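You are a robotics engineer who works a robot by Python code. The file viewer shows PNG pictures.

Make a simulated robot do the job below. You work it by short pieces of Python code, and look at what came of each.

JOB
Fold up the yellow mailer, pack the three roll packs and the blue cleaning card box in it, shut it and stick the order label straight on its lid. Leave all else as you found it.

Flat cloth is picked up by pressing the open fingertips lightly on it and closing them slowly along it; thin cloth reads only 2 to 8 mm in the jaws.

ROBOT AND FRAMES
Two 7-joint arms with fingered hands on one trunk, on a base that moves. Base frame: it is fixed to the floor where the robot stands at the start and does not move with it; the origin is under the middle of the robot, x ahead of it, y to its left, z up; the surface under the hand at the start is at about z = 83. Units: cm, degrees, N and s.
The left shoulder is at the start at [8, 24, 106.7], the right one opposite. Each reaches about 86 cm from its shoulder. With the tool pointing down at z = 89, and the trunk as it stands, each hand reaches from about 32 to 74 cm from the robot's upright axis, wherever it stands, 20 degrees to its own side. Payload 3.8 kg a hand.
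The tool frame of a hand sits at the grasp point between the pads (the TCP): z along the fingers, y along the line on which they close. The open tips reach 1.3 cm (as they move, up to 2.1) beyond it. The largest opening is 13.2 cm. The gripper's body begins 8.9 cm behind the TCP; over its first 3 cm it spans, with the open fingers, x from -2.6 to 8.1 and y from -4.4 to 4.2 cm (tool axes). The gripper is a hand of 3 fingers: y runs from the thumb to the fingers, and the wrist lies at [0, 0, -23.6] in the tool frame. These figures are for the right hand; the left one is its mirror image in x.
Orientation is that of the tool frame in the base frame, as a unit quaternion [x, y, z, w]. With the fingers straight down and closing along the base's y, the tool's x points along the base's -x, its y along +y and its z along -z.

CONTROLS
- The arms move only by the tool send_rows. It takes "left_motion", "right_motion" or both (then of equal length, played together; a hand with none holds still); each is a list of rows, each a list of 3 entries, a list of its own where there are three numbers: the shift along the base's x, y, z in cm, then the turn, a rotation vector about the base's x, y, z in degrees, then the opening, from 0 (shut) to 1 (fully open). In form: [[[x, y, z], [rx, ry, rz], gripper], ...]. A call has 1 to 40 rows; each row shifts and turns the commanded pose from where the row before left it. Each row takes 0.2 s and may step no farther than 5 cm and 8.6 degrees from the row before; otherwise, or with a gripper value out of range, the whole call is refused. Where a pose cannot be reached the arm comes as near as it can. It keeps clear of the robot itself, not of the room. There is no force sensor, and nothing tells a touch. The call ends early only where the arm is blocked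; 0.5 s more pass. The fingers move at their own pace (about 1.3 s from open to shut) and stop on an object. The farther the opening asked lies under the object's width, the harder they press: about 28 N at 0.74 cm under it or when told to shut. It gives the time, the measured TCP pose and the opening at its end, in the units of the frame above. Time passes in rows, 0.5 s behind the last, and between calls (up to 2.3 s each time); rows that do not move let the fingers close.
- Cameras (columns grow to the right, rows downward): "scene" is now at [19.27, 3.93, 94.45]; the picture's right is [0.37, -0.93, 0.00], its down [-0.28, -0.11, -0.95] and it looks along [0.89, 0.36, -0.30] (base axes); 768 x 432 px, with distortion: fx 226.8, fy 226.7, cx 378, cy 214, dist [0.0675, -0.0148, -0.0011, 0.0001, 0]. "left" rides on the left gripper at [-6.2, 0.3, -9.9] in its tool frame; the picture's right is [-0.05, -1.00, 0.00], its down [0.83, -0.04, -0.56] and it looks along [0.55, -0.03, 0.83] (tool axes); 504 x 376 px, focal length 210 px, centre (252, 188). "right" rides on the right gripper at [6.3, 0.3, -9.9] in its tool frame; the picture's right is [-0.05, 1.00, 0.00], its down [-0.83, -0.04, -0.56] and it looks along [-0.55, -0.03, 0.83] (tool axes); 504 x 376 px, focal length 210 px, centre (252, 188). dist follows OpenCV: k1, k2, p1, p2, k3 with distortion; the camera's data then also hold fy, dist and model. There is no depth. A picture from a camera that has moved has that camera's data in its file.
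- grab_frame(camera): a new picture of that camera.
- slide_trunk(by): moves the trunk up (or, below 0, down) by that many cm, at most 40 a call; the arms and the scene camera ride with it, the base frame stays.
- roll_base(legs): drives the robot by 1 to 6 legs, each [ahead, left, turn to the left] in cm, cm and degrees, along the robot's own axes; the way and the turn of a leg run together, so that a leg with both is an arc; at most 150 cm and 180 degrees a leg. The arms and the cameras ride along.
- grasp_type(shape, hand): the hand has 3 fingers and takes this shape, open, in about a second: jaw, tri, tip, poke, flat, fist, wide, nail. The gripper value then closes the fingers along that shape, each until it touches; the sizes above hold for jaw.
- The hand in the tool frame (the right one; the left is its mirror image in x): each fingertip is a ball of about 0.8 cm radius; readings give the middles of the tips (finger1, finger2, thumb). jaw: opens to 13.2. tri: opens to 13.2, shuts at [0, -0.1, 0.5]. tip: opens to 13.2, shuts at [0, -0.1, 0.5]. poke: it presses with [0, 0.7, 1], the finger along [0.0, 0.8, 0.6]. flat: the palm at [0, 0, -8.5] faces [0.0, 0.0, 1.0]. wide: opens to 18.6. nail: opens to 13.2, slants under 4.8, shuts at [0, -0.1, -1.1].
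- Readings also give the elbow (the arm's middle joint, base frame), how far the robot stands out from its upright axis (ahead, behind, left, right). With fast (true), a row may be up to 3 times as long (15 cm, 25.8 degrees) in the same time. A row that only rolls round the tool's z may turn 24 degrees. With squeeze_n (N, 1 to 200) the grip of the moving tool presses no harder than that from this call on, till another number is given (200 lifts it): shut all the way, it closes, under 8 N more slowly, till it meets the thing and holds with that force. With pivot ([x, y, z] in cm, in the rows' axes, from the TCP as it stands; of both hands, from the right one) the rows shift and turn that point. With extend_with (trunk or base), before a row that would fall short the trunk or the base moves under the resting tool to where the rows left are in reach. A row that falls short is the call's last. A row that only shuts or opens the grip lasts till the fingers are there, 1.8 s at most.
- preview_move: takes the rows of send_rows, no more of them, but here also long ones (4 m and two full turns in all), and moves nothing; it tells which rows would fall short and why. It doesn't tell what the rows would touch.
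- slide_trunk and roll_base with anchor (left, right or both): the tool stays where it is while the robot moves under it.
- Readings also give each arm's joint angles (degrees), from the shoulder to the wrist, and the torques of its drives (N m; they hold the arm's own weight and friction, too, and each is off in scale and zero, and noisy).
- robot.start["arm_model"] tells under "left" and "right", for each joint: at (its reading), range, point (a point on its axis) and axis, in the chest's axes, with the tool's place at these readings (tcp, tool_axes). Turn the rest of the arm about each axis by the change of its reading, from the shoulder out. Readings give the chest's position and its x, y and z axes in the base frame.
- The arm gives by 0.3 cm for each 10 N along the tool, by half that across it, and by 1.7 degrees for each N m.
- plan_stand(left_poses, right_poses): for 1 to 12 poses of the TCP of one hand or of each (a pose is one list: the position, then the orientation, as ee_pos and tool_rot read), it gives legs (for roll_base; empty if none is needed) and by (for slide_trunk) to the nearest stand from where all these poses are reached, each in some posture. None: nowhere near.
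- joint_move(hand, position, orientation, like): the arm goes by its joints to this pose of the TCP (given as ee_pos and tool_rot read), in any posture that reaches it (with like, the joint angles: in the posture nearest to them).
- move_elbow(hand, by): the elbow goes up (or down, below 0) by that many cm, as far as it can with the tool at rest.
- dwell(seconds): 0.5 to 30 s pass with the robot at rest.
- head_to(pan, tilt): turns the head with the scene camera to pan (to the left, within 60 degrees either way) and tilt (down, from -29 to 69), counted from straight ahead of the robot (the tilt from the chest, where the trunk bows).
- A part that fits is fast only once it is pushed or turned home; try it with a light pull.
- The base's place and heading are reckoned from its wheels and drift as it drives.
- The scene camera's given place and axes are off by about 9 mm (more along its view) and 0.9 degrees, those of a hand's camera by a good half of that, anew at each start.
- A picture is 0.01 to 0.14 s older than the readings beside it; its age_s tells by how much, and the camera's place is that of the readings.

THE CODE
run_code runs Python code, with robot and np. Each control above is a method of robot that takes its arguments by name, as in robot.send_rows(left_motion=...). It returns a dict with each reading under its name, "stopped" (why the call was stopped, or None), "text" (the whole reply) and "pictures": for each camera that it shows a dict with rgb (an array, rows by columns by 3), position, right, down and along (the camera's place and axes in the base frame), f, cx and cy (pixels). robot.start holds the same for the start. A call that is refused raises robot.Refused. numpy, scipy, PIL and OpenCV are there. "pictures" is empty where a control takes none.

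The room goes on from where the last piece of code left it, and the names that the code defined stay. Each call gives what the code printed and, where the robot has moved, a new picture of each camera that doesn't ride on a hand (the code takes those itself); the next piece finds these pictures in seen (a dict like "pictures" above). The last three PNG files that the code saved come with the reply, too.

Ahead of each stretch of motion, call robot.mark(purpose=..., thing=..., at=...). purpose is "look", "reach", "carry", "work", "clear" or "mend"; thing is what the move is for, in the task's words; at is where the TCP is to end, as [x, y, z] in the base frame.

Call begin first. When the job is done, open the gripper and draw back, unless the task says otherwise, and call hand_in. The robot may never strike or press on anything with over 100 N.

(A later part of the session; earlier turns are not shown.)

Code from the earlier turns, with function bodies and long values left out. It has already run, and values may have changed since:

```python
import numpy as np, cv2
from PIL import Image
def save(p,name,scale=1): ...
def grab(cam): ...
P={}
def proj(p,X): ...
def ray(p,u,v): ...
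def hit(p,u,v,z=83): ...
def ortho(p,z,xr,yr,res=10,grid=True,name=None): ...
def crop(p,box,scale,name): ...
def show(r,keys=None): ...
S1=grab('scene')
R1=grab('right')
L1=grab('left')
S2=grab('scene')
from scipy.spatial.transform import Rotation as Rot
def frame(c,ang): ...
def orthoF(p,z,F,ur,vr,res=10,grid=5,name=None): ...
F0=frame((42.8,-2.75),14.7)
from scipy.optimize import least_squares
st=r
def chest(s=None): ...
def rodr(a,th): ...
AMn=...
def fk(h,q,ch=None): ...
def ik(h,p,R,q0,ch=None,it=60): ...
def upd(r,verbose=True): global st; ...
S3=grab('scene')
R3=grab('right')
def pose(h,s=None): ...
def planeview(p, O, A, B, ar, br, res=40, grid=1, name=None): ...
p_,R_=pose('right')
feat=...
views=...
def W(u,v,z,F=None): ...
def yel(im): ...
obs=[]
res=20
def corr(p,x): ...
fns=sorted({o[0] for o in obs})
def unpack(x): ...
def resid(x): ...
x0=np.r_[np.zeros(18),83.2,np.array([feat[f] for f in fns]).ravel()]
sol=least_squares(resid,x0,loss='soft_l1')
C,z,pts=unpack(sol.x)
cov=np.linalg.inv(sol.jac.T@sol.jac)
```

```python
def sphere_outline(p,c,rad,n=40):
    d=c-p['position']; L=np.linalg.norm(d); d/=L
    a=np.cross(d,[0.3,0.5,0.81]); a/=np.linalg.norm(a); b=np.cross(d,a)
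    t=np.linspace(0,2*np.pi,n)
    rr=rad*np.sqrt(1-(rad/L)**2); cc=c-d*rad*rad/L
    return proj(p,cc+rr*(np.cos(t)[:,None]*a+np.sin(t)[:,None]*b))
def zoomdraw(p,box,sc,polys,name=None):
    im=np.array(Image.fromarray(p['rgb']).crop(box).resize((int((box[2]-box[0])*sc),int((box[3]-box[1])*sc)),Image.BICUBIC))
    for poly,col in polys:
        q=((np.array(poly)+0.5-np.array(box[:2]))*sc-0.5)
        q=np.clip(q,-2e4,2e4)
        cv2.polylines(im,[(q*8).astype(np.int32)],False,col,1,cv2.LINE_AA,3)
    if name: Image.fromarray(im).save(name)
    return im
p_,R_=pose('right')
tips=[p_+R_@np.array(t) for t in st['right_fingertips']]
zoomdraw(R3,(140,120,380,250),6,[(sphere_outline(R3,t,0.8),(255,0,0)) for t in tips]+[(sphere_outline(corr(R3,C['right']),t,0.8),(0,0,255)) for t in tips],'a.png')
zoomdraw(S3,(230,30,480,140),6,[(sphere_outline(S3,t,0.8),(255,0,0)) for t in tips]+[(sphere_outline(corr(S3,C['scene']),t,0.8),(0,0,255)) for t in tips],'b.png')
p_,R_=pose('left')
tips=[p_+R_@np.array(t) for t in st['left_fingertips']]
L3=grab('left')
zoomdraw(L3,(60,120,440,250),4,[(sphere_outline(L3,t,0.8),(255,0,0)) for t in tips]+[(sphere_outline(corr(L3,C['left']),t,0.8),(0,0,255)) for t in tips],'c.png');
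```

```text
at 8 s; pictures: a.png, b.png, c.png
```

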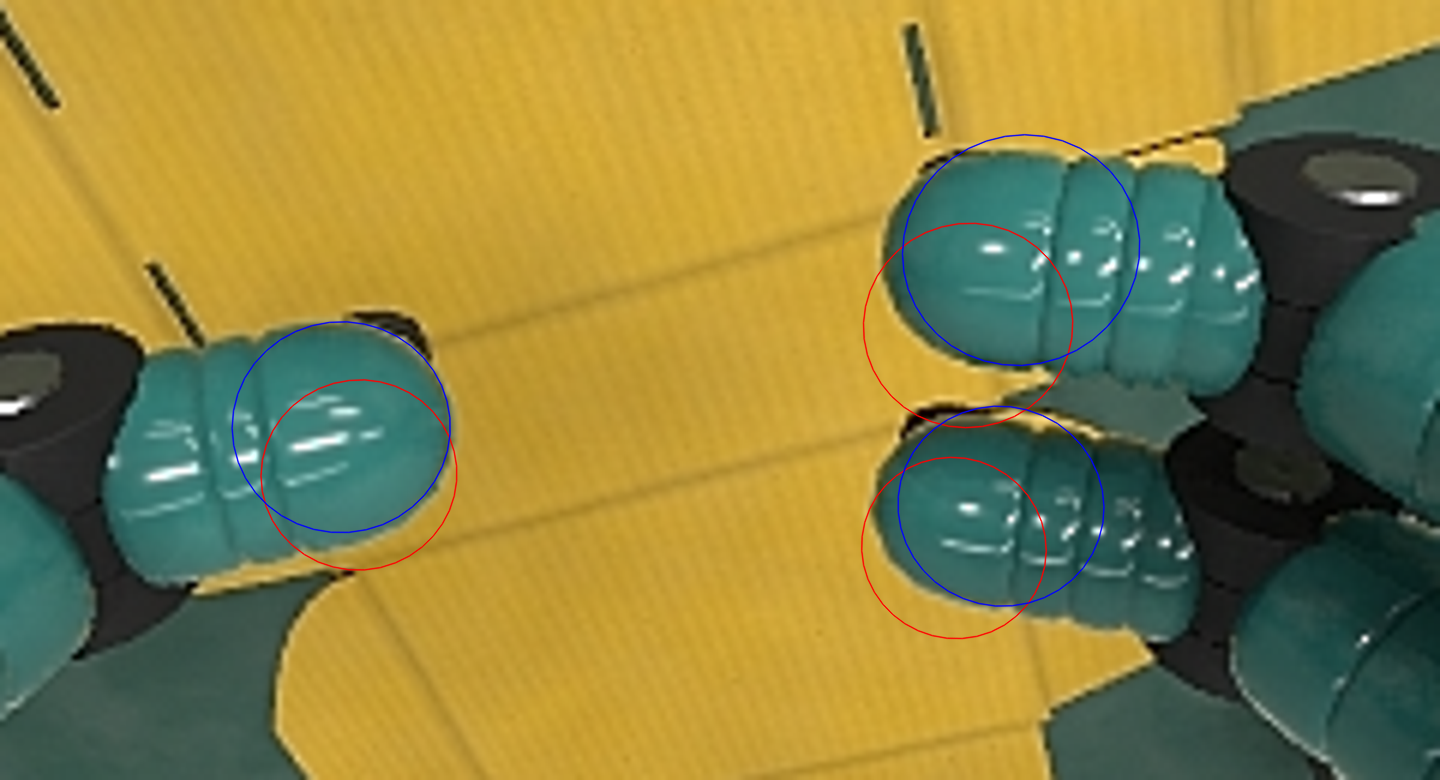

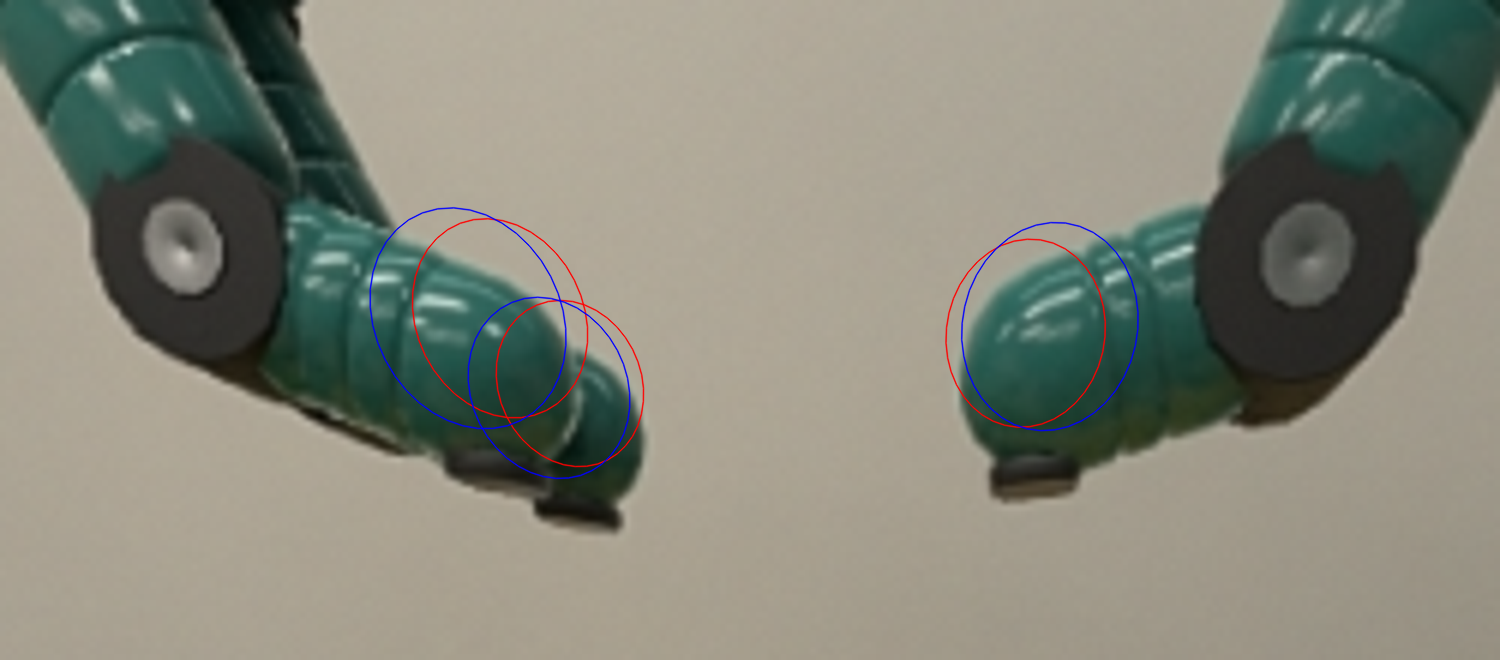

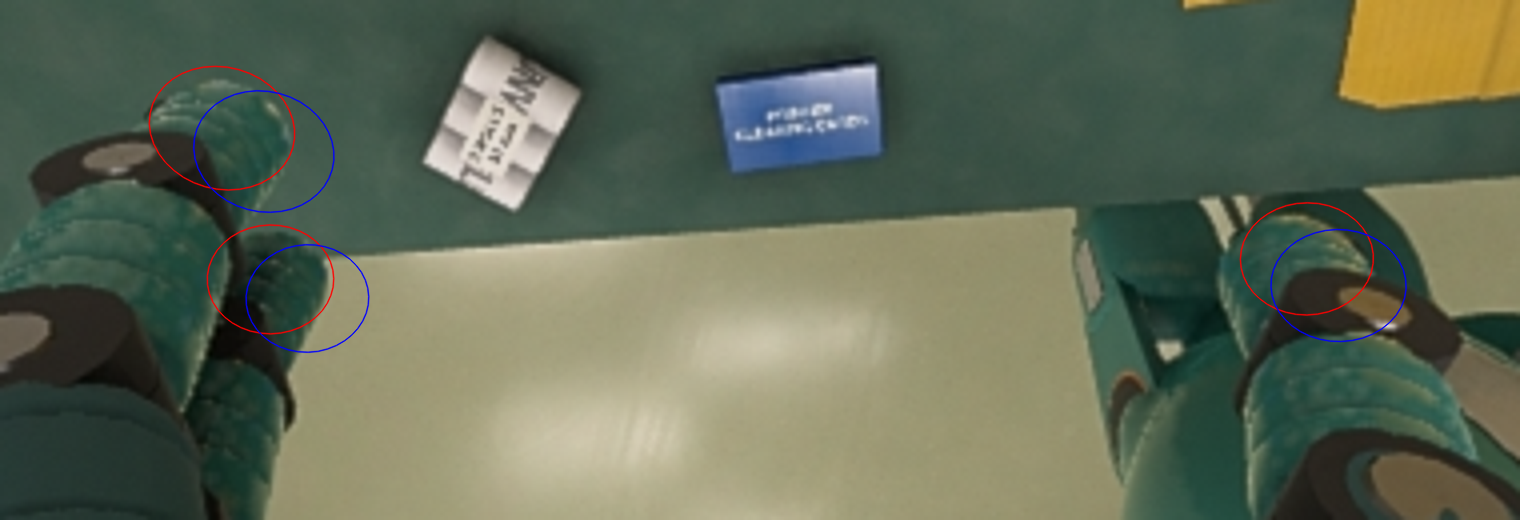

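```python
def zp(box,sc,x,y): return np.array([box[0]+(x+0.5)/sc-0.5,box[1]+(y+0.5)/sc-0.5])
views['L3']=('left',L3)
pR,RR=pose('right'); pL,RL=pose('left')
nail_t=[[1.15,2.39,-1.15],[-1.15,2.39,-1.15],[0,-2.74,-1.22]]
jawR=[[1.2,7.39,0.5],[-1.2,7.39,0.5],[0,-7.47,0.44]]; jawL=[[-1.2,7.39,0.54],[1.2,7.39,0.54],[0,-7.5,0.44]]
tobs=[]
for t,px in zip(nail_t,[(992,258),(970,513),(348,425)]): tobs.append(('R3',pR+RR@t,zp((140,120),6,*px),0.8))
for t,px in zip(nail_t,[(497,368),(570,425),(1040,368)]): tobs.append(('S3',pR+RR@t,zp((230,30),6,*px),1.5))
for t,px in zip(jawL,[(222,138),(266,284),(1294,268)]): tobs.append(('L3',pL+RL@t,zp((60,120),4,*px),1.0))
# open jaw tips of the right hand, as seen in R1 (placed relative to the R3 camera)
for t,px in zip(jawR,[(803,284),(772,364),(228,354)]): tobs.append(('R3',pR+RR@t,np.array(px)/2-0.25,1.3))
obs=[o for o in obs if not (o[1]=='R0' and o[0]=='e1')]
vns=list(views)
def unpack(x):
    n=len(vns)*6
    return {'scene':x[0:6],'right':x[6:12],'left':x[12:18]},x[18],x[19:22],x[22:22+n].reshape(-1,6),x[22+n:].reshape(-1,2)
def resid(x):
    C,z,fs,D,pts=unpack(x); out=[]
    cp={}
    for i,(vn,(cam,p)) in enumerate(views.items()):
        q=corr(p,C[cam]+D[i]); s=1+fs[['scene','right','left'].index(cam)]/100
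        q['f']=p['f']*s
        if 'fy' in p: q['fy']=p['fy']*s
        cp[vn]=q
    for fn,vn,px,_,_ in obs:
        a=pts[fns.index(fn)]
        out+=list((proj(cp[vn],W(a[0],a[1],z))[0]-px)/0.5)
    for vn,X,px,sg in tobs: out+=list((proj(cp[vn],X)[0]-px)/sg)
    out+=list(C['scene'][:3]/0.55)+list(C['scene'][3:]/0.55)+list(C['right'][:3]/0.35)+list(C['right'][3:]/0.35)+list(C['left'][:3]/0.35)+list(C['left'][3:]/0.35)+[(z-83.2)/0.5]
    out+=list(fs/0.7)+list((D[:,:3]/0.06).ravel())+list((D[:,3:]/0.15).ravel())
    return np.array(out)
x0=np.r_[np.zeros(18),83.2,np.zeros(3+6*len(vns)),np.array([feat[f] for f in fns]).ravel()]
sol=least_squares(resid,x0,loss='soft_l1')
C,z,fs,D,pts=unpack(sol.x)
print({k:v.round(2) for k,v in C.items()},z,fs,np.sqrt(np.mean(sol.fun**2)))
print(D.round(2))
print({f:(a-np.array(feat[f])).round(2).tolist() for f,a in zip(fns,pts)})
n=2*len(obs); print(sol.fun[n:n+2*len(tobs)].round(1))
cov=np.linalg.inv(sol.jac.T@sol.jac); print(np.sqrt(np.diag(cov))[:22].round(2))
```

```text
{'scene': array([-0.12, -1.02,  1.09, -0.35, -0.34,  0.48]), 'right': array([ 0.  ,  0.36,  0.65, -0.19, -0.23,  0.  ]), 'left': array([ 0.15, -0.1 , -0.05, -0.03, -0.38, -0.36])} 83.45473215478349 [0.09387738 0.45625275 0.00481816] 0.5592666120736148
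[[-0.02 -0.02  0.01 -0.    0.    0.05]
 [-0.    0.01  0.03 -0.04 -0.05  0.03]
 [ 0.05  0.02 -0.07  0.    0.04 -0.07]
 [-0.02 -0.02  0.02  0.02 -0.02  0.01]
 [-0.    0.02 -0.01 -0.14 -0.03 -0.06]
 [-0.01 -0.02  0.01  0.03 -0.01 -0.01]
 [ 0.02  0.    0.01  0.05  0.01  0.07]
 [ 0.01  0.   -0.01  0.    0.05  0.01]
 [-0.03 -0.01  0.01  0.   -0.32 -0.13]
 [ 0.03  0.01 -0.01 -0.01  0.04  0.04]]
{'c1': [0.38, -0.52], 'c2': [0.73, -0.45], 'c3': [0.37, -0.02], 'c4': [0.69, 0.02], 'd1': [0.39, -0.7], 'd3': [0.41, 0.12], 'd4': [0.68, 0.14], 'e1': [0.41, -0.91], 'f1': [0.3, -0.7], 'f3': [0.32, 0.08], 'f4': [0.78, 0.13], 'g1': [0.06, -0.7], 'g3': [0.1, 0.03], 'h1': [-0.14, -0.59], 'h3': [-0.15, -0.12], 's1': [0.45, -0.51], 's3': [0.46, -0.02], 's4': [0.63, -0.01]}
[ 0.6  0.6  0.2 -1.  -3.7 -0.1 -1.9 -0.2 -0.7 -0.2  2.6  0.6 -0.5 -0.6
  1.1  0.2  0.2  0.6 -0.3  0.3  0.3  1.   2.  -0. ]
[0.08 0.08 0.11 0.12 0.19 0.12 0.07 0.06 0.12 0.19 0.2  0.17 0.12 0.1
 0.11 0.25 0.27 0.2  0.12 0.33 0.4  0.63]
at 8 s; pictures: none, as the robot has not moved
```

```python
CAL=dict(C=C,fs=dict(zip(['scene','right','left'],fs)))
def cal(p,cam):
    q=corr(p,CAL['C'][cam]); s=1+CAL['fs'][cam]/100; q['f']=p['f']*s
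    if 'fy' in p: q['fy']=p['fy']*s
    return q
def cgrab(cam):
    raw=grab(cam); q=cal(raw,cam); q['raw']=raw; return q
A=np.array([feat[f] for f in fns]); 
def simfit(x):
    a=np.radians(x[2]); R=np.array([[np.cos(a),-np.sin(a)],[np.sin(a),np.cos(a)]]); return (x[3]*A@R.T+x[:2]-pts).ravel()
sf=least_squares(simfit,[0,0,0,1]).x; print(sf)
c=W(sf[0],sf[1],0); F1=frame(c[:2],14.7+sf[2]); print(c,14.7+sf[2])
orthoF(cal(R1,'right'),83.45,F1,(-20,43),(-33,33),20,grid=2,name='a.png')
orthoF(cal(S2,'scene'),83.45,F1,(-20,43),(-33,33),20,grid=2,name='b.png');
```

```text
[ 0.56108459 -0.27566185 -0.06878052  0.98187889]
[43.41267041 -2.87425915  0.        ] 14.631219484879887
at 8 s; pictures: a.png, b.png
```

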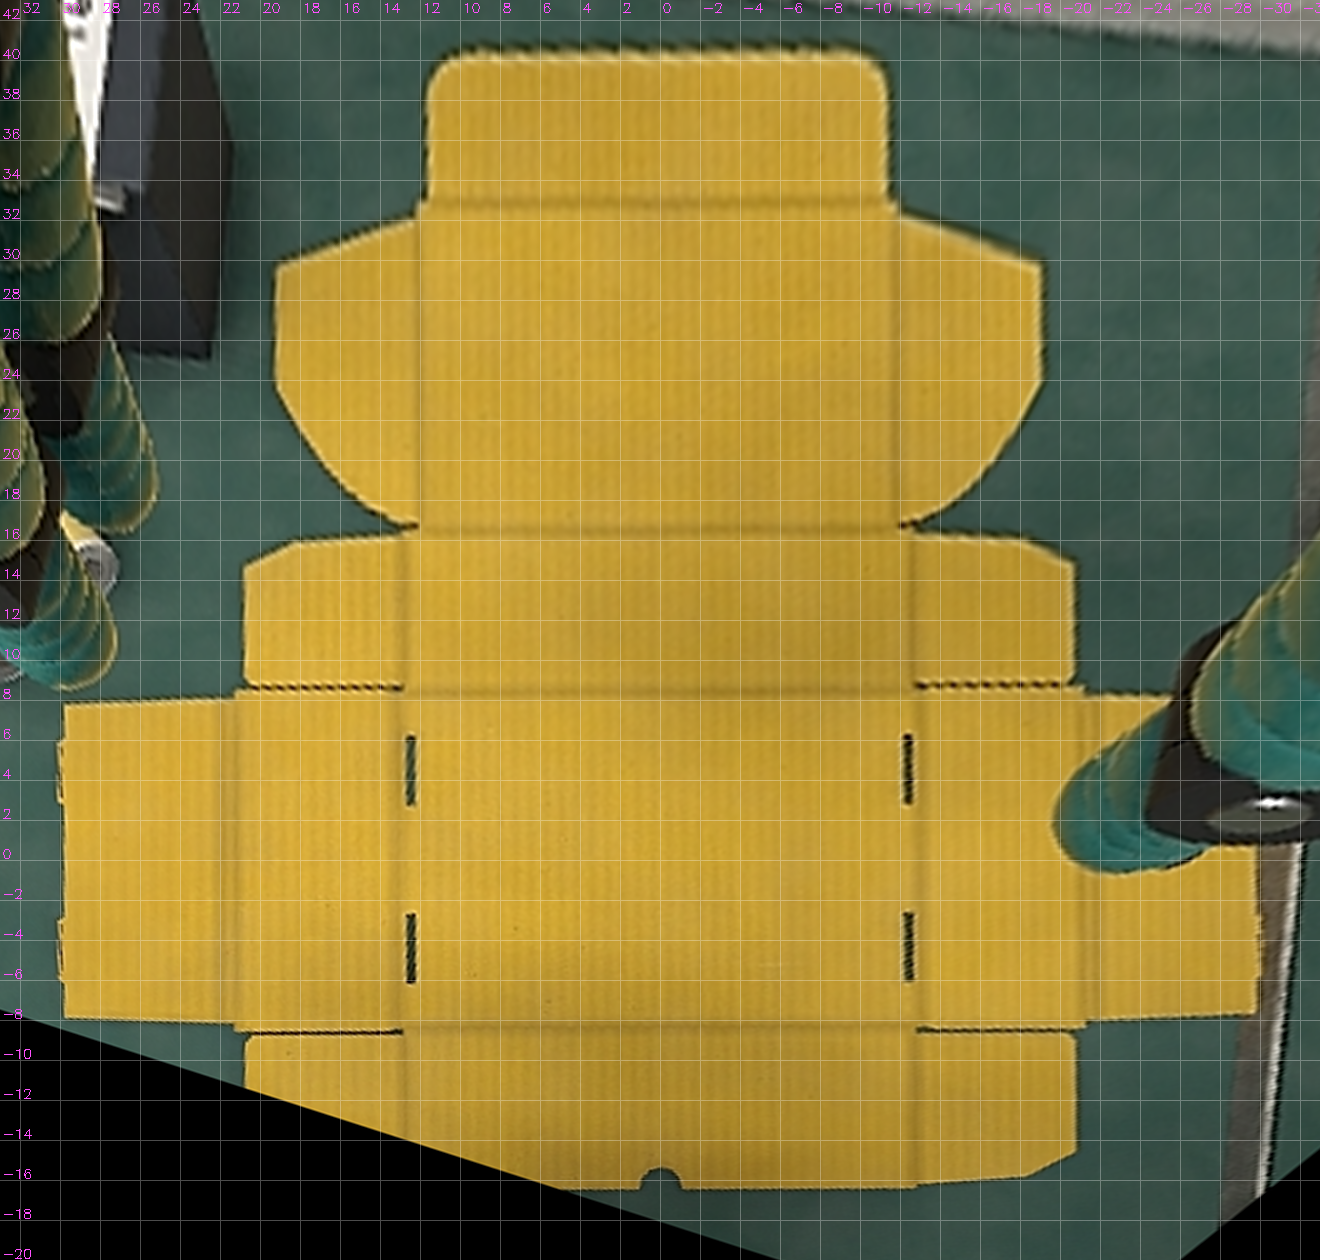

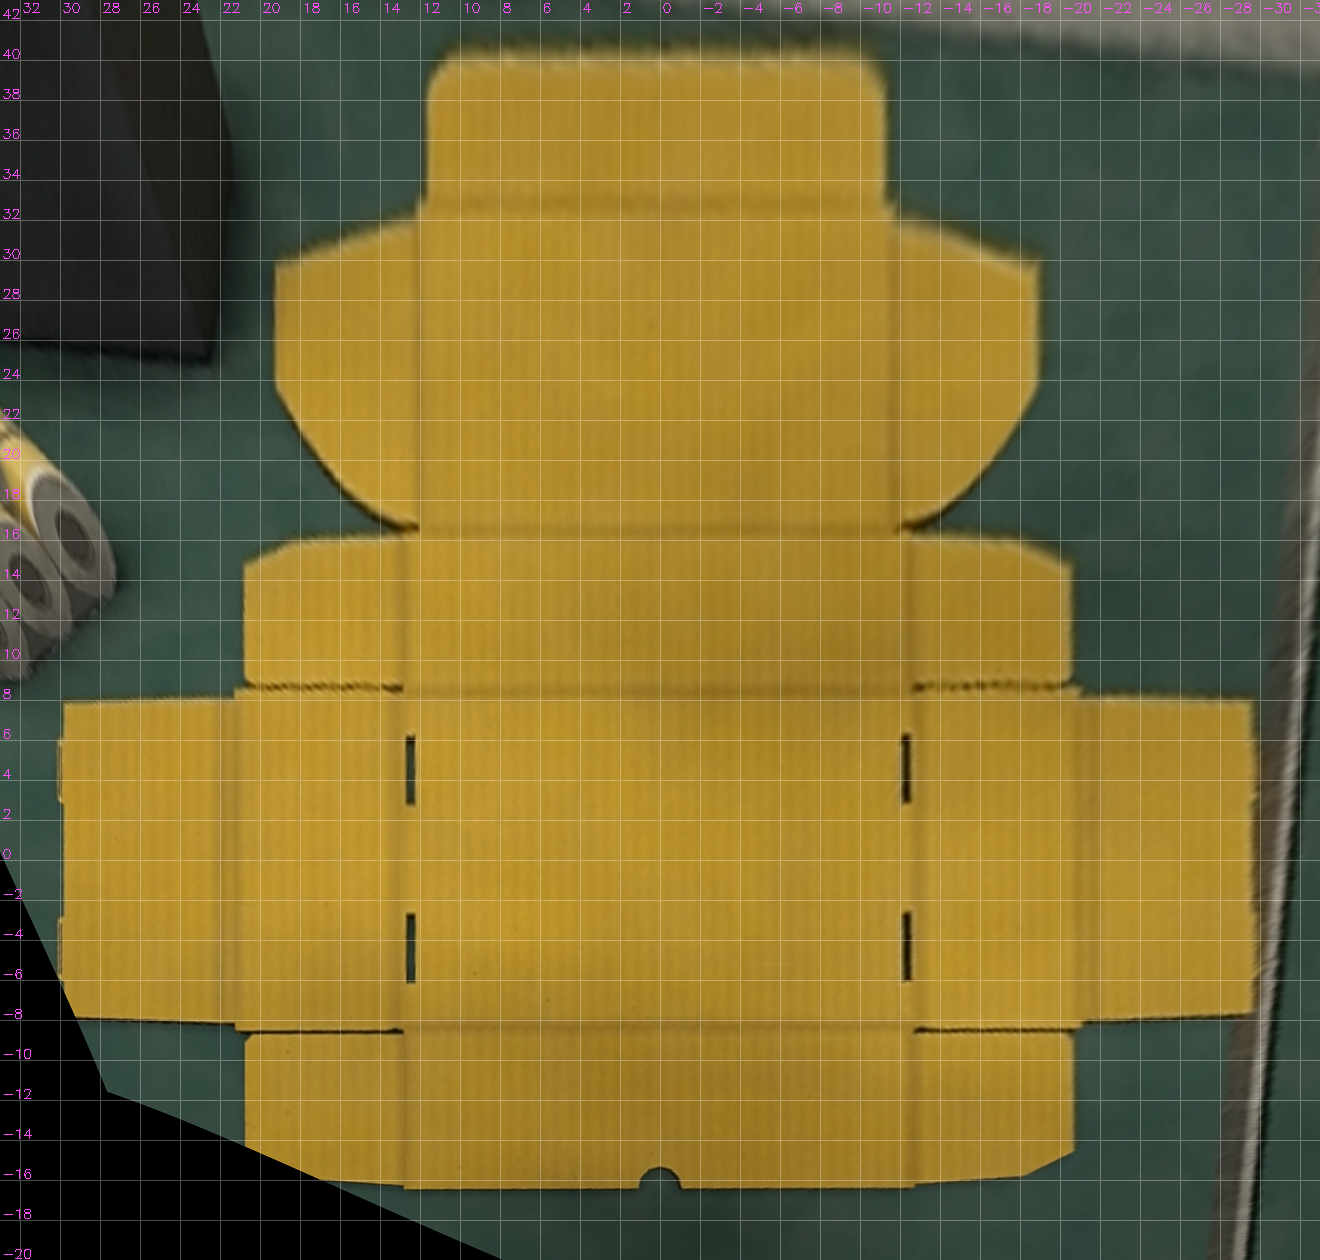

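```python
from scipy.spatial.transform import Slerp
F=frame(W(0.08,0.03,0,F1)[:2],14.75)
ZT=83.25   # table top (to be refined)
Z=np.array([0,0,1.])
def B(u,v,h=0): return F[0]+u*F[1]+v*F[2]+Z*(ZT+h)
def Bd(u,v,h=0): return u*F[1]+v*F[2]+Z*h
def toB(p):
    d=np.array(p)-F[0]; return np.array([d@F[1],d@F[2],d[2]-ZT])
def unit(v): v=np.array(v,float); return v/np.linalg.norm(v)
def ori(z,y):
    z=unit(z); y=np.array(y,float); y=unit(y-(y@z)*z); return np.array([np.cross(y,z),y,z]).T
def rot(axis,deg): return Rot.from_rotvec(unit(axis)*np.radians(deg)).as_matrix()
cmd={}
def sync(h,g=None):
    p,R=pose(h); cmd[h]=(p,R,g if g is not None else cmd[h][2])
sync('left',1.0); sync('right',0.25)
def seg(a,b,v=4.0,w=7.5,n=None):
    ang=np.degrees(np.linalg.norm(Rot.from_matrix(b[1]@a[1].T).as_rotvec()))
    n=n or max(1,int(np.ceil(max(np.linalg.norm(b[0]-a[0])/v,ang/w)-1e-9)))
    rv=Rot.from_matrix(b[1]@a[1].T).as_rotvec()
    return [(a[0]+(b[0]-a[0])*k/n,Rot.from_rotvec(rv*k/n).as_matrix()@a[1],a[2]+(b[2]-a[2])*k/n) for k in range(1,n+1)]
class Path:
    def __init__(s,h,start=None): s.h=h; s.start=start or cmd[h]; s.L=[]
    @property
    def last(s): return s.L[-1] if s.L else s.start
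    def to(s,p=None,R=None,g=None,v=4.0,w=7.5,n=None,tip=None):
        a=s.last; R=a[1] if R is None else R
        p=a[0] if p is None else np.array(p,float)-(R@np.array(tip,float) if tip is not None else 0)
        s.L+=seg(a,(p,R,a[2] if g is None else g),v,w,n); return s
    def by(s,d,**k): return s.to(s.last[0]+np.array(d,float),**k)
    def wait(s,n): s.L+=[s.last]*n; return s
    def curve(s,pts,R=None,g=None,v=4.0,w=7.5,n=None,r0=0.0,r1=1.0):
        # bezier through control points pts (last = end); the turn runs between fractions r0 and r1
        a=s.last; R=a[1] if R is None else R; g=a[2] if g is None else g
        cps=np.array([a[0]]+[np.array(p,float) for p in pts]); t=np.linspace(0,1,400)
        from math import comb
        m=len(cps)-1; X=sum(comb(m,i)*((1-t)**(m-i)*t**i)[:,None]*cps[i] for i in range(m+1))
        d=np.r_[0,np.cumsum(np.linalg.norm(np.diff(X,axis=0),axis=1))]
        rv=Rot.from_matrix(R@a[1].T).as_rotvec(); ang=np.degrees(np.linalg.norm(rv))
        n=n or max(1,int(np.ceil(max(d[-1]/v,ang/w/(r1-r0)))))
        for k in range(1,n+1):
            f=k/n; p=np.array([np.interp(f*d[-1],d,X[:,j]) for j in range(3)]); fr=np.clip((f-r0)/(r1-r0),0,1)
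            s.L.append((p,Rot.from_rotvec(rv*fr).as_matrix()@a[1],a[2]+(g-a[2])*fr))
        return s
def rows(start,L):
    out=[];a=start
    for b in L:
        out.append([[round(float(x),4) for x in b[0]-a[0]],[round(float(x),4) for x in np.degrees(Rot.from_matrix(b[1]@a[1].T).as_rotvec())],round(float(np.clip(b[2],0,1)),4)]); a=b
    return out
def pack(paths):
    n=max(len(p.L) for p in paths)
    for p in paths: p.wait(n-len(p.L))
    return n,{p.h+'_motion':rows(p.start,p.L) for p in paths}
def preview(*paths):
    n,kw=pack(paths)
    if n>40:
        idx=sorted(set(np.linspace(0,n-1,40).round().astype(int)))
        kw={p.h+'_motion':rows(p.start,[p.L[i] for i in idx]) for p in paths}
    r=robot.preview_move(**kw); print(n,'rows:',r['text'])
def run(*paths,**kw2):
    n,kw=pack(paths)
    for i in range(0,n,40):
        r=robot.send_rows(**{k:v[i:i+40] for k,v in kw.items()},**kw2); upd(r,False)
        for p in paths: cmd[p.h]=p.L[min(i+39,n-1)]
        if r['stopped']: break
    print('t',r['t'],'rows',n,'stopped:',r['stopped'])
    extra=[l for l in r['text'].split('\n') if not l.startswith(('t:','left_','right_','trunk travel','robot x','stands out','chest ','head pan','right joints allow','left joints allow'))]
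    if extra: print('  >>',extra)
    status()
    return r
def status():
    for h in ['left','right']:
        p,R=pose(h); c=cmd[h]
        print(' ',h,'box',toB(p).round(2),'meas-cmd',(toB(p)-toB(c[0])).round(2),'drot',np.degrees(Rot.from_matrix(R@c[1].T).as_rotvec()).round(1),'w',st[h+'_grip_width'],'tips',st[h+'_fingertips'],'q',st[h+'_joint angles'])
def simq(path,verbose=True):
    q=np.array(st[path.h+'_joint angles']); Q=[]
    for p,R,g in path.L:
        q,e=ik(path.h,p,R,q); Q.append(np.r_[q,e])
    Q=np.array(Q)
    if verbose: print(path.h,'min',Q.min(0).round(0),'max',Q.max(0).round(1),'end',Q[-1].round(0),'elbow',fk(path.h,q)[2][3].round(0))
    return Q
U,V=F[1],F[2]
R_front=rot(V,4)@ori(-Z,-U)     # fingers near the robot, a little lower than the thumb
print('finger h, thumb h',(R_front@[0,2.39,-1.15])[2],(R_front@[0,-2.74,-1.22])[2])
NAIL=np.array([0,1.87,-0.2])
pr=Path('right').curve([B(-14,-6,18),B(-15.6,-7,8),B(-17.4,-7,1.2)-R_front@NAIL],R=R_front,r1=0.9)
R_hold=ori(-Z,V)
pl=Path('left').curve([B(4,12,32),B(2.5,6.5,15),B(2.5,6.5,2.6)],R=R_hold,g=0.45,n=20)
preview(pl,pr); simq(pl); simq(pr);
```

```text
finger h, thumb h 1.3139166300472573 1.0258954032580823
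20 rows: left hand would fall short: row 10, 11, 12, 13, 14, 15, 16, 17, 18, 19, 20 (row 10: joint 2 at its end (1 is at the shoulder); short by 2.1 cm and 0.0 degrees; another posture of the arm reaches the last pose; with extend_with the robot looks for a place from which the rows are in reach)
left fingertips at the last pose, as now bent (base frame): [[43.5, 11.7, 85.3], [41.1, 11.1, 85.3], [46.1, -3.0, 85.3]]
right fingertips at the last pose, as now bent (base frame): [[28.3, -15.3, 85.3], [27.7, -13.0, 85.3], [32.9, -12.9, 85.0]]
left min [-63. 130.  13.  95. -80.  31. -75.   0.] max [  7.9 144.   94.2 121.1 -38.8  95.  -10.1  16.1] end [-63. 144.  61. 121. -80.  31. -12.  16.] elbow [ 21.  45. 131.]
right min [  59.   30.  -61.  101.   71. -111. -109.    0.] max [ 98.8  50.8 -48.5 130.6  97.8 -97.   -3.1   0. ] end [  59.   50.  -61.  128.   71.  -97. -109.    0.] elbow [ 26. -42. 106.]
at 8 s; pictures: scene
```

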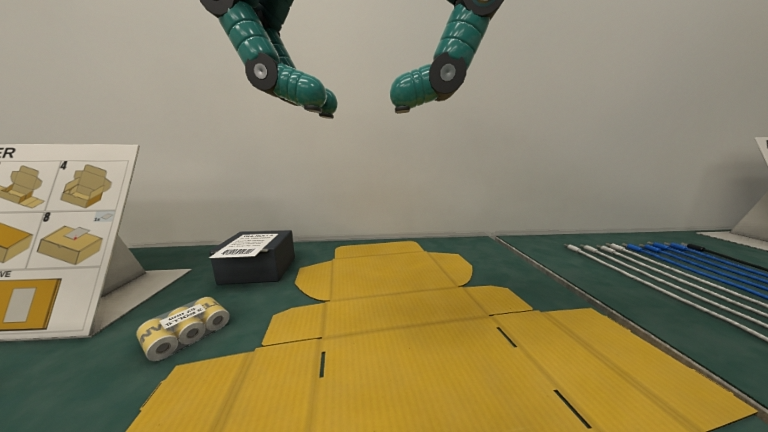

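```python
R_front=rot(V,-4)@ori(-Z,-U)
print('finger h, thumb h',(R_front@[0,2.39,-1.15])[2],(R_front@[0,-2.74,-1.22])[2])
for seed in [(90,40,55,105,-90,100,0),(80,60,45,105,-70,90,0),(90,30,65,105,-90,100,0)]:
    for hh in [14,1.3]:
        q,e=ik('left',B(2.5,6.5,hh),R_hold,seed); print(q.round(0),round(e,2),fk('left',q)[2][3].round(0))
q,e=ik('left',B(2.5,8,14),R_hold,(90,40,55,105,-90,100,0))
q0=np.array(st['left_joint angles'])
for f in np.linspace(0,1,9):
    p,R,pts,_=fk('left',q0+(q-q0)*f); print(p.round(0),R[:,2].round(2),pts[3].round(0))
```

```text
finger h, thumb h 0.9804806855503384 1.408160879375889
[  78.   31.  -48.   97. -104.  111.   -1.] 0.0 [ 34.  30. 111.]
[  60.   21.  -43.   93. -128.  110.  -12.] 0.0 [ 29.  29. 100.]
[  78.   31.  -47.   97. -104.  111.   -1.] 0.0 [ 34.  30. 111.]
[  60.   22.  -44.   93. -126.  109.  -11.] 0.0 [ 30.  29. 100.]
[  78.   30.  -47.   97. -105.  112.   -1.] 0.01 [ 34.  30. 111.]
[  59.   20.  -42.   93. -129.  111.  -13.] 0.0 [29. 28. 99.]
[ 34.  46. 120.] [-0. -0. -1.] [  5.  50. 137.]
[ 34.  49. 115.] [-0.   -0.09 -1.  ] [  5.  53. 131.]
[ 35.  48. 109.] [-0.03 -0.17 -0.98] [  7.  55. 125.]
[ 38.  45. 104.] [-0.07 -0.23 -0.97] [ 11.  55. 120.]
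[ 40.  39. 100.] [-0.11 -0.25 -0.96] [ 15.  54. 115.]
[43. 32. 97.] [-0.15 -0.23 -0.96] [ 21.  50. 112.]
[45. 23. 96.] [-0.15 -0.17 -0.97] [ 26.  45. 110.]
[45. 14. 96.] [-0.1  -0.09 -0.99] [ 30.  39. 110.]
[44.  6. 97.] [ 0. -0. -1.] [ 34.  32. 111.]
at 8 s; pictures: none, as the robot has not moved
```

```python
def nullscan(h,p,R,q0,ch=None,step=6,n=40):
    out=[]
    q0,e=ik(h,p,R,q0,ch)
    if e>0.1: return out
    for sgn in (1,-1):
        q=q0.copy(); prev=None; L=[]
        for k in range(n):
            pp,RR,pts,axs=fk(h,q,ch); J=np.vstack([np.cross(axs,pp-pts).T,20*axs.T]); nv=np.linalg.svd(J)[2][-1]
            if prev is None: nv=nv*sgn*np.sign(nv[1] or 1)
            elif nv@prev<0: nv=-nv
            prev=nv; q2=q+nv*step
            if (q2<AMn[h]['rng'][:,0]+3).any() or (q2>AMn[h]['rng'][:,1]-3).any(): break
            q,e=ik(h,p,R,q2,ch)
            if e>0.1: break
            L.append(q.copy())
        out=out+[q0]+L if sgn==1 else L[::-1]+out
    return out
for hh in (12,1.3):
    print(hh)
    for q in nullscan('left',B(2.5,6.5,hh),R_hold,(78,31,-48,97,-104,111,0))[::3]: print(q.round(0),fk('left',q)[2][3].round(0))
robot.mark(purpose='reach',thing='the front wall of the yellow mailer',at=B(-15.5,-7,1).round(1).tolist())
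upd(robot.head_to(pan=-15,tilt=52),False)
pr=Path('right').curve([B(-14,-6,18),B(-15.6,-7,8),B(-17.4,-7,1.3)-R_front@NAIL],R=R_front,r1=0.9)
preview(pr)
```

```text
12
[  77.   31.  -49.   97. -106.  109.   -1.] [ 34.  31. 110.]
[ 84.  36. -59.  97. -98. 100.   1.] [ 34.  32. 114.]
[ 91.  39. -70.  97. -91.  91.   1.] [ 35.  32. 118.]
[100.  41. -82.  98. -84.  82.   1.] [ 34.  32. 123.]
[108.  42. -93.  98. -77.  73.  -0.] [ 34.  31. 127.]
[ 116.   41. -104.   98.  -70.   65.   -3.] [ 33.  29. 130.]
[ 124.   38. -114.   97.  -62.   57.   -7.] [ 32.  27. 134.]
[ 130.   34. -124.   97.  -52.   50.  -13.] [ 31.  24. 136.]
[ 136.   30. -132.   97.  -41.   45.  -20.] [ 30.  22. 138.]
[ 140.   25. -139.   97.  -29.   41.  -28.] [ 29.  19. 140.]
1.3
[  58.   19.  -40.   93. -131.  112.  -14.] [29. 28. 99.]
[  64.   25.  -49.   93. -121.  105.   -8.] [ 30.  30. 102.]
[  70.   30.  -59.   94. -113.   96.   -4.] [ 32.  31. 106.]
[  78.   34.  -70.   94. -105.   88.   -1.] [ 33.  32. 110.]
[ 86.  36. -81.  94. -98.  79.   1.] [ 34.  32. 114.]
[ 94.  37. -92.  94. -91.  70.   1.] [ 35.  31. 118.]
[ 102.   35. -103.   94.  -84.   61.    1.] [ 35.  29. 122.]
[ 110.   33. -114.   94.  -75.   53.   -1.] [ 35.  27. 126.]
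[ 117.   29. -123.   93.  -66.   45.   -5.] [ 34.  24. 129.]
[ 122.   25. -132.   93.  -55.   38.  -11.] [ 34.  21. 131.]
[ 126.   20. -139.   93.  -42.   33.  -19.] [ 33.  18. 132.]
16 rows: every row is in reach
right fingertips at the last pose, as now bent (base frame): [[28.2, -15.4, 85.3], [27.6, -13.1, 85.3], [32.7, -13.0, 85.8]]
at 9 s; pictures: scene
```

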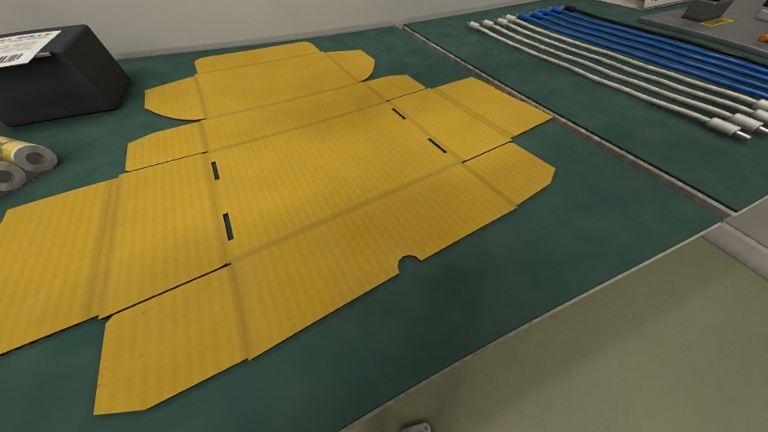

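```python
run(pr)
R4=cgrab('right'); S4=cgrab('scene')
robot.mark(purpose='reach',thing='the base of the yellow mailer, to hold it down',at=B(2.5,6.5,1.2).round(1).tolist())
qL,e=ik('left',B(2.5,7.5,12),R_hold,(91,39,-70,97,-91,91,1))
upd(robot.joint_move(hand='left',position=B(2.5,7.5,12).round(2).tolist(),orientation=Rot.from_matrix(R_hold).as_quat().round(5).tolist(),like=qL.round(1).tolist()))
cmd['left']=(B(2.5,7.5,12),R_hold,1.0)
status()
L4=cgrab('left')
save(R4,'a.png',2); save(L4,'b.png',2)
```

```text
t 12.9 rows 16 stopped: None
  left box [ 3.4  49.86 36.44] meas-cmd [-0.01  0.04  0.01] drot [0. 0. 0.] w 13.19 tips [[-1.22, 7.38, 0.58], [1.17, 7.41, 0.57], [-0.04, -7.52, 0.46]] q [10.8, 125.7, 11.2, 92.4, -53.3, 99.1, -78.3]
  right box [-15.4   -7.06   1.17] meas-cmd [ 0.12 -0.06 -0.06] drot [ 0.2 -0.1 -0.1] w 3.22 tips [[1.13, 2.36, -1.17], [-1.16, 2.42, -1.14], [-0.02, -2.65, -1.26]] q [70.6, 56.4, -76.8, 134.5, 65.9, -83.2, -100.8]
t 16.6 stopped: None
  left [44.0, 5.17, 95.27] [-0.127, 0.992, 0.0, -0.001] w 13.19 q [89.9, 40.7, -69.8, 98.7, -91.3, 91.1, 1.0]
  right [30.36, -13.53, 84.4] [0.791, -0.611, 0.021, -0.028] w 3.22 q [70.5, 56.3, -76.8, 134.5, 65.8, -83.2, -100.7]
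  left box [ 2.54  7.6  12.02] meas-cmd [0.04 0.1  0.02] drot [-0.   0.1 -0.2] w 13.19 tips [[-1.22, 7.38, 0.58], [1.17, 7.41, 0.57], [-0.04, -7.52, 0.46]] q [89.9, 40.7, -69.8, 98.7, -91.3, 91.1, 1.0]
  right box [-15.42  -7.01   1.15] meas-cmd [ 0.11 -0.01 -0.08] drot [ 0.1  0.  -0.1] w 3.22 tips [[1.13, 2.36, -1.17], [-1.16, 2.42, -1.14], [-0.02, -2.65, -1.26]] q [70.5, 56.3, -76.8, 134.5, 65.8, -83.2, -100.7]
at 17 s; pictures: scene, a.png, b.png
```

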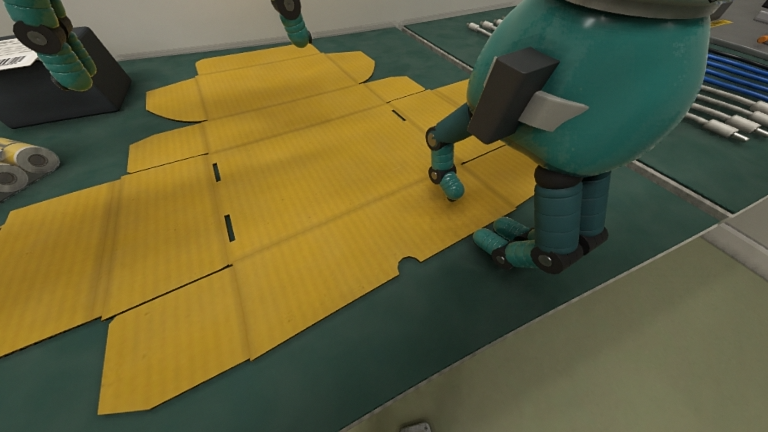

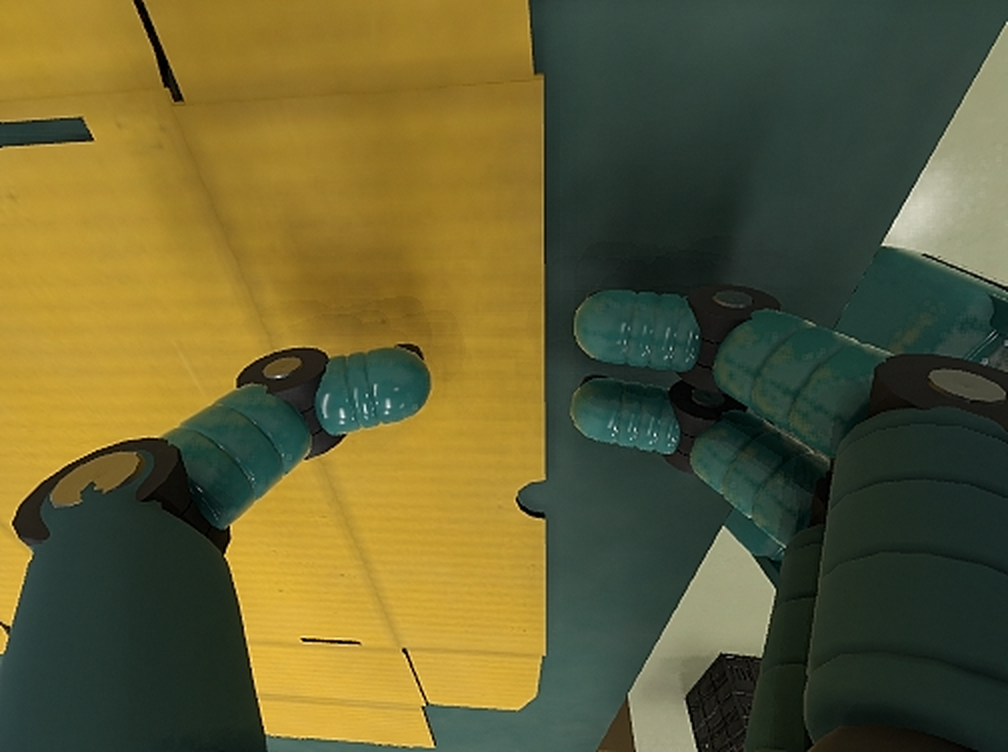

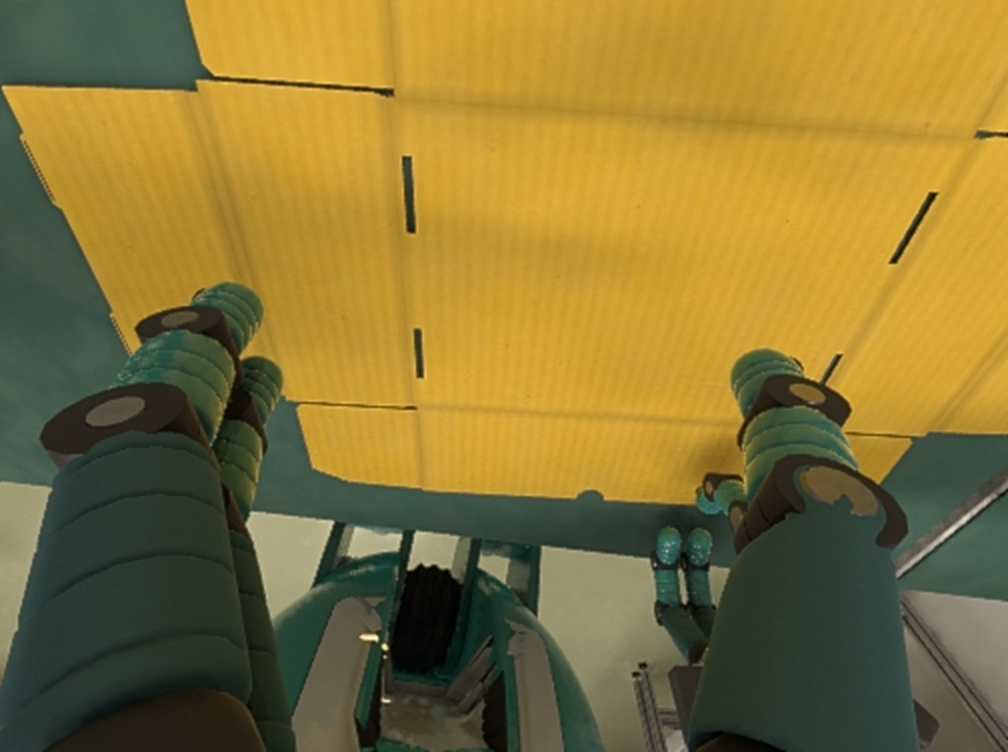

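```python
S5=cgrab('scene')
p_,R_=pose('right')
polys=[]
for zz in (-9,-12,-15,-18,-21):
    t=np.linspace(0,2*np.pi,50)
    polys.append((proj(S5,p_+np.outer(4.5*np.cos(t),R_[:,0])+np.outer(4.5*np.sin(t),R_[:,1])+zz*R_[:,2]),(255,0,0)))
polys.append((proj(S5,[p_,p_-24*R_[:,2]]),(255,255,0)))
polys.append((sphere_outline(S5,p_+R_@[6.3,0.3,-9.9],1),(255,0,255)))
for t in st['right_fingertips']: polys.append((sphere_outline(S5,p_+R_@t,0.8),(0,0,255)))
zoomdraw(S5,(400,0,768,300),3.5,polys,'a.png')
orthoF(R4,83.45,F,(-22,0),(-18,16),40,grid=1,name='b.png')
orthoF(L4,83.45,F,(-20,14),(-20,32),26,grid=2,name='c.png');
```

```text
at 17 s; pictures: a.png, b.png, c.png
```

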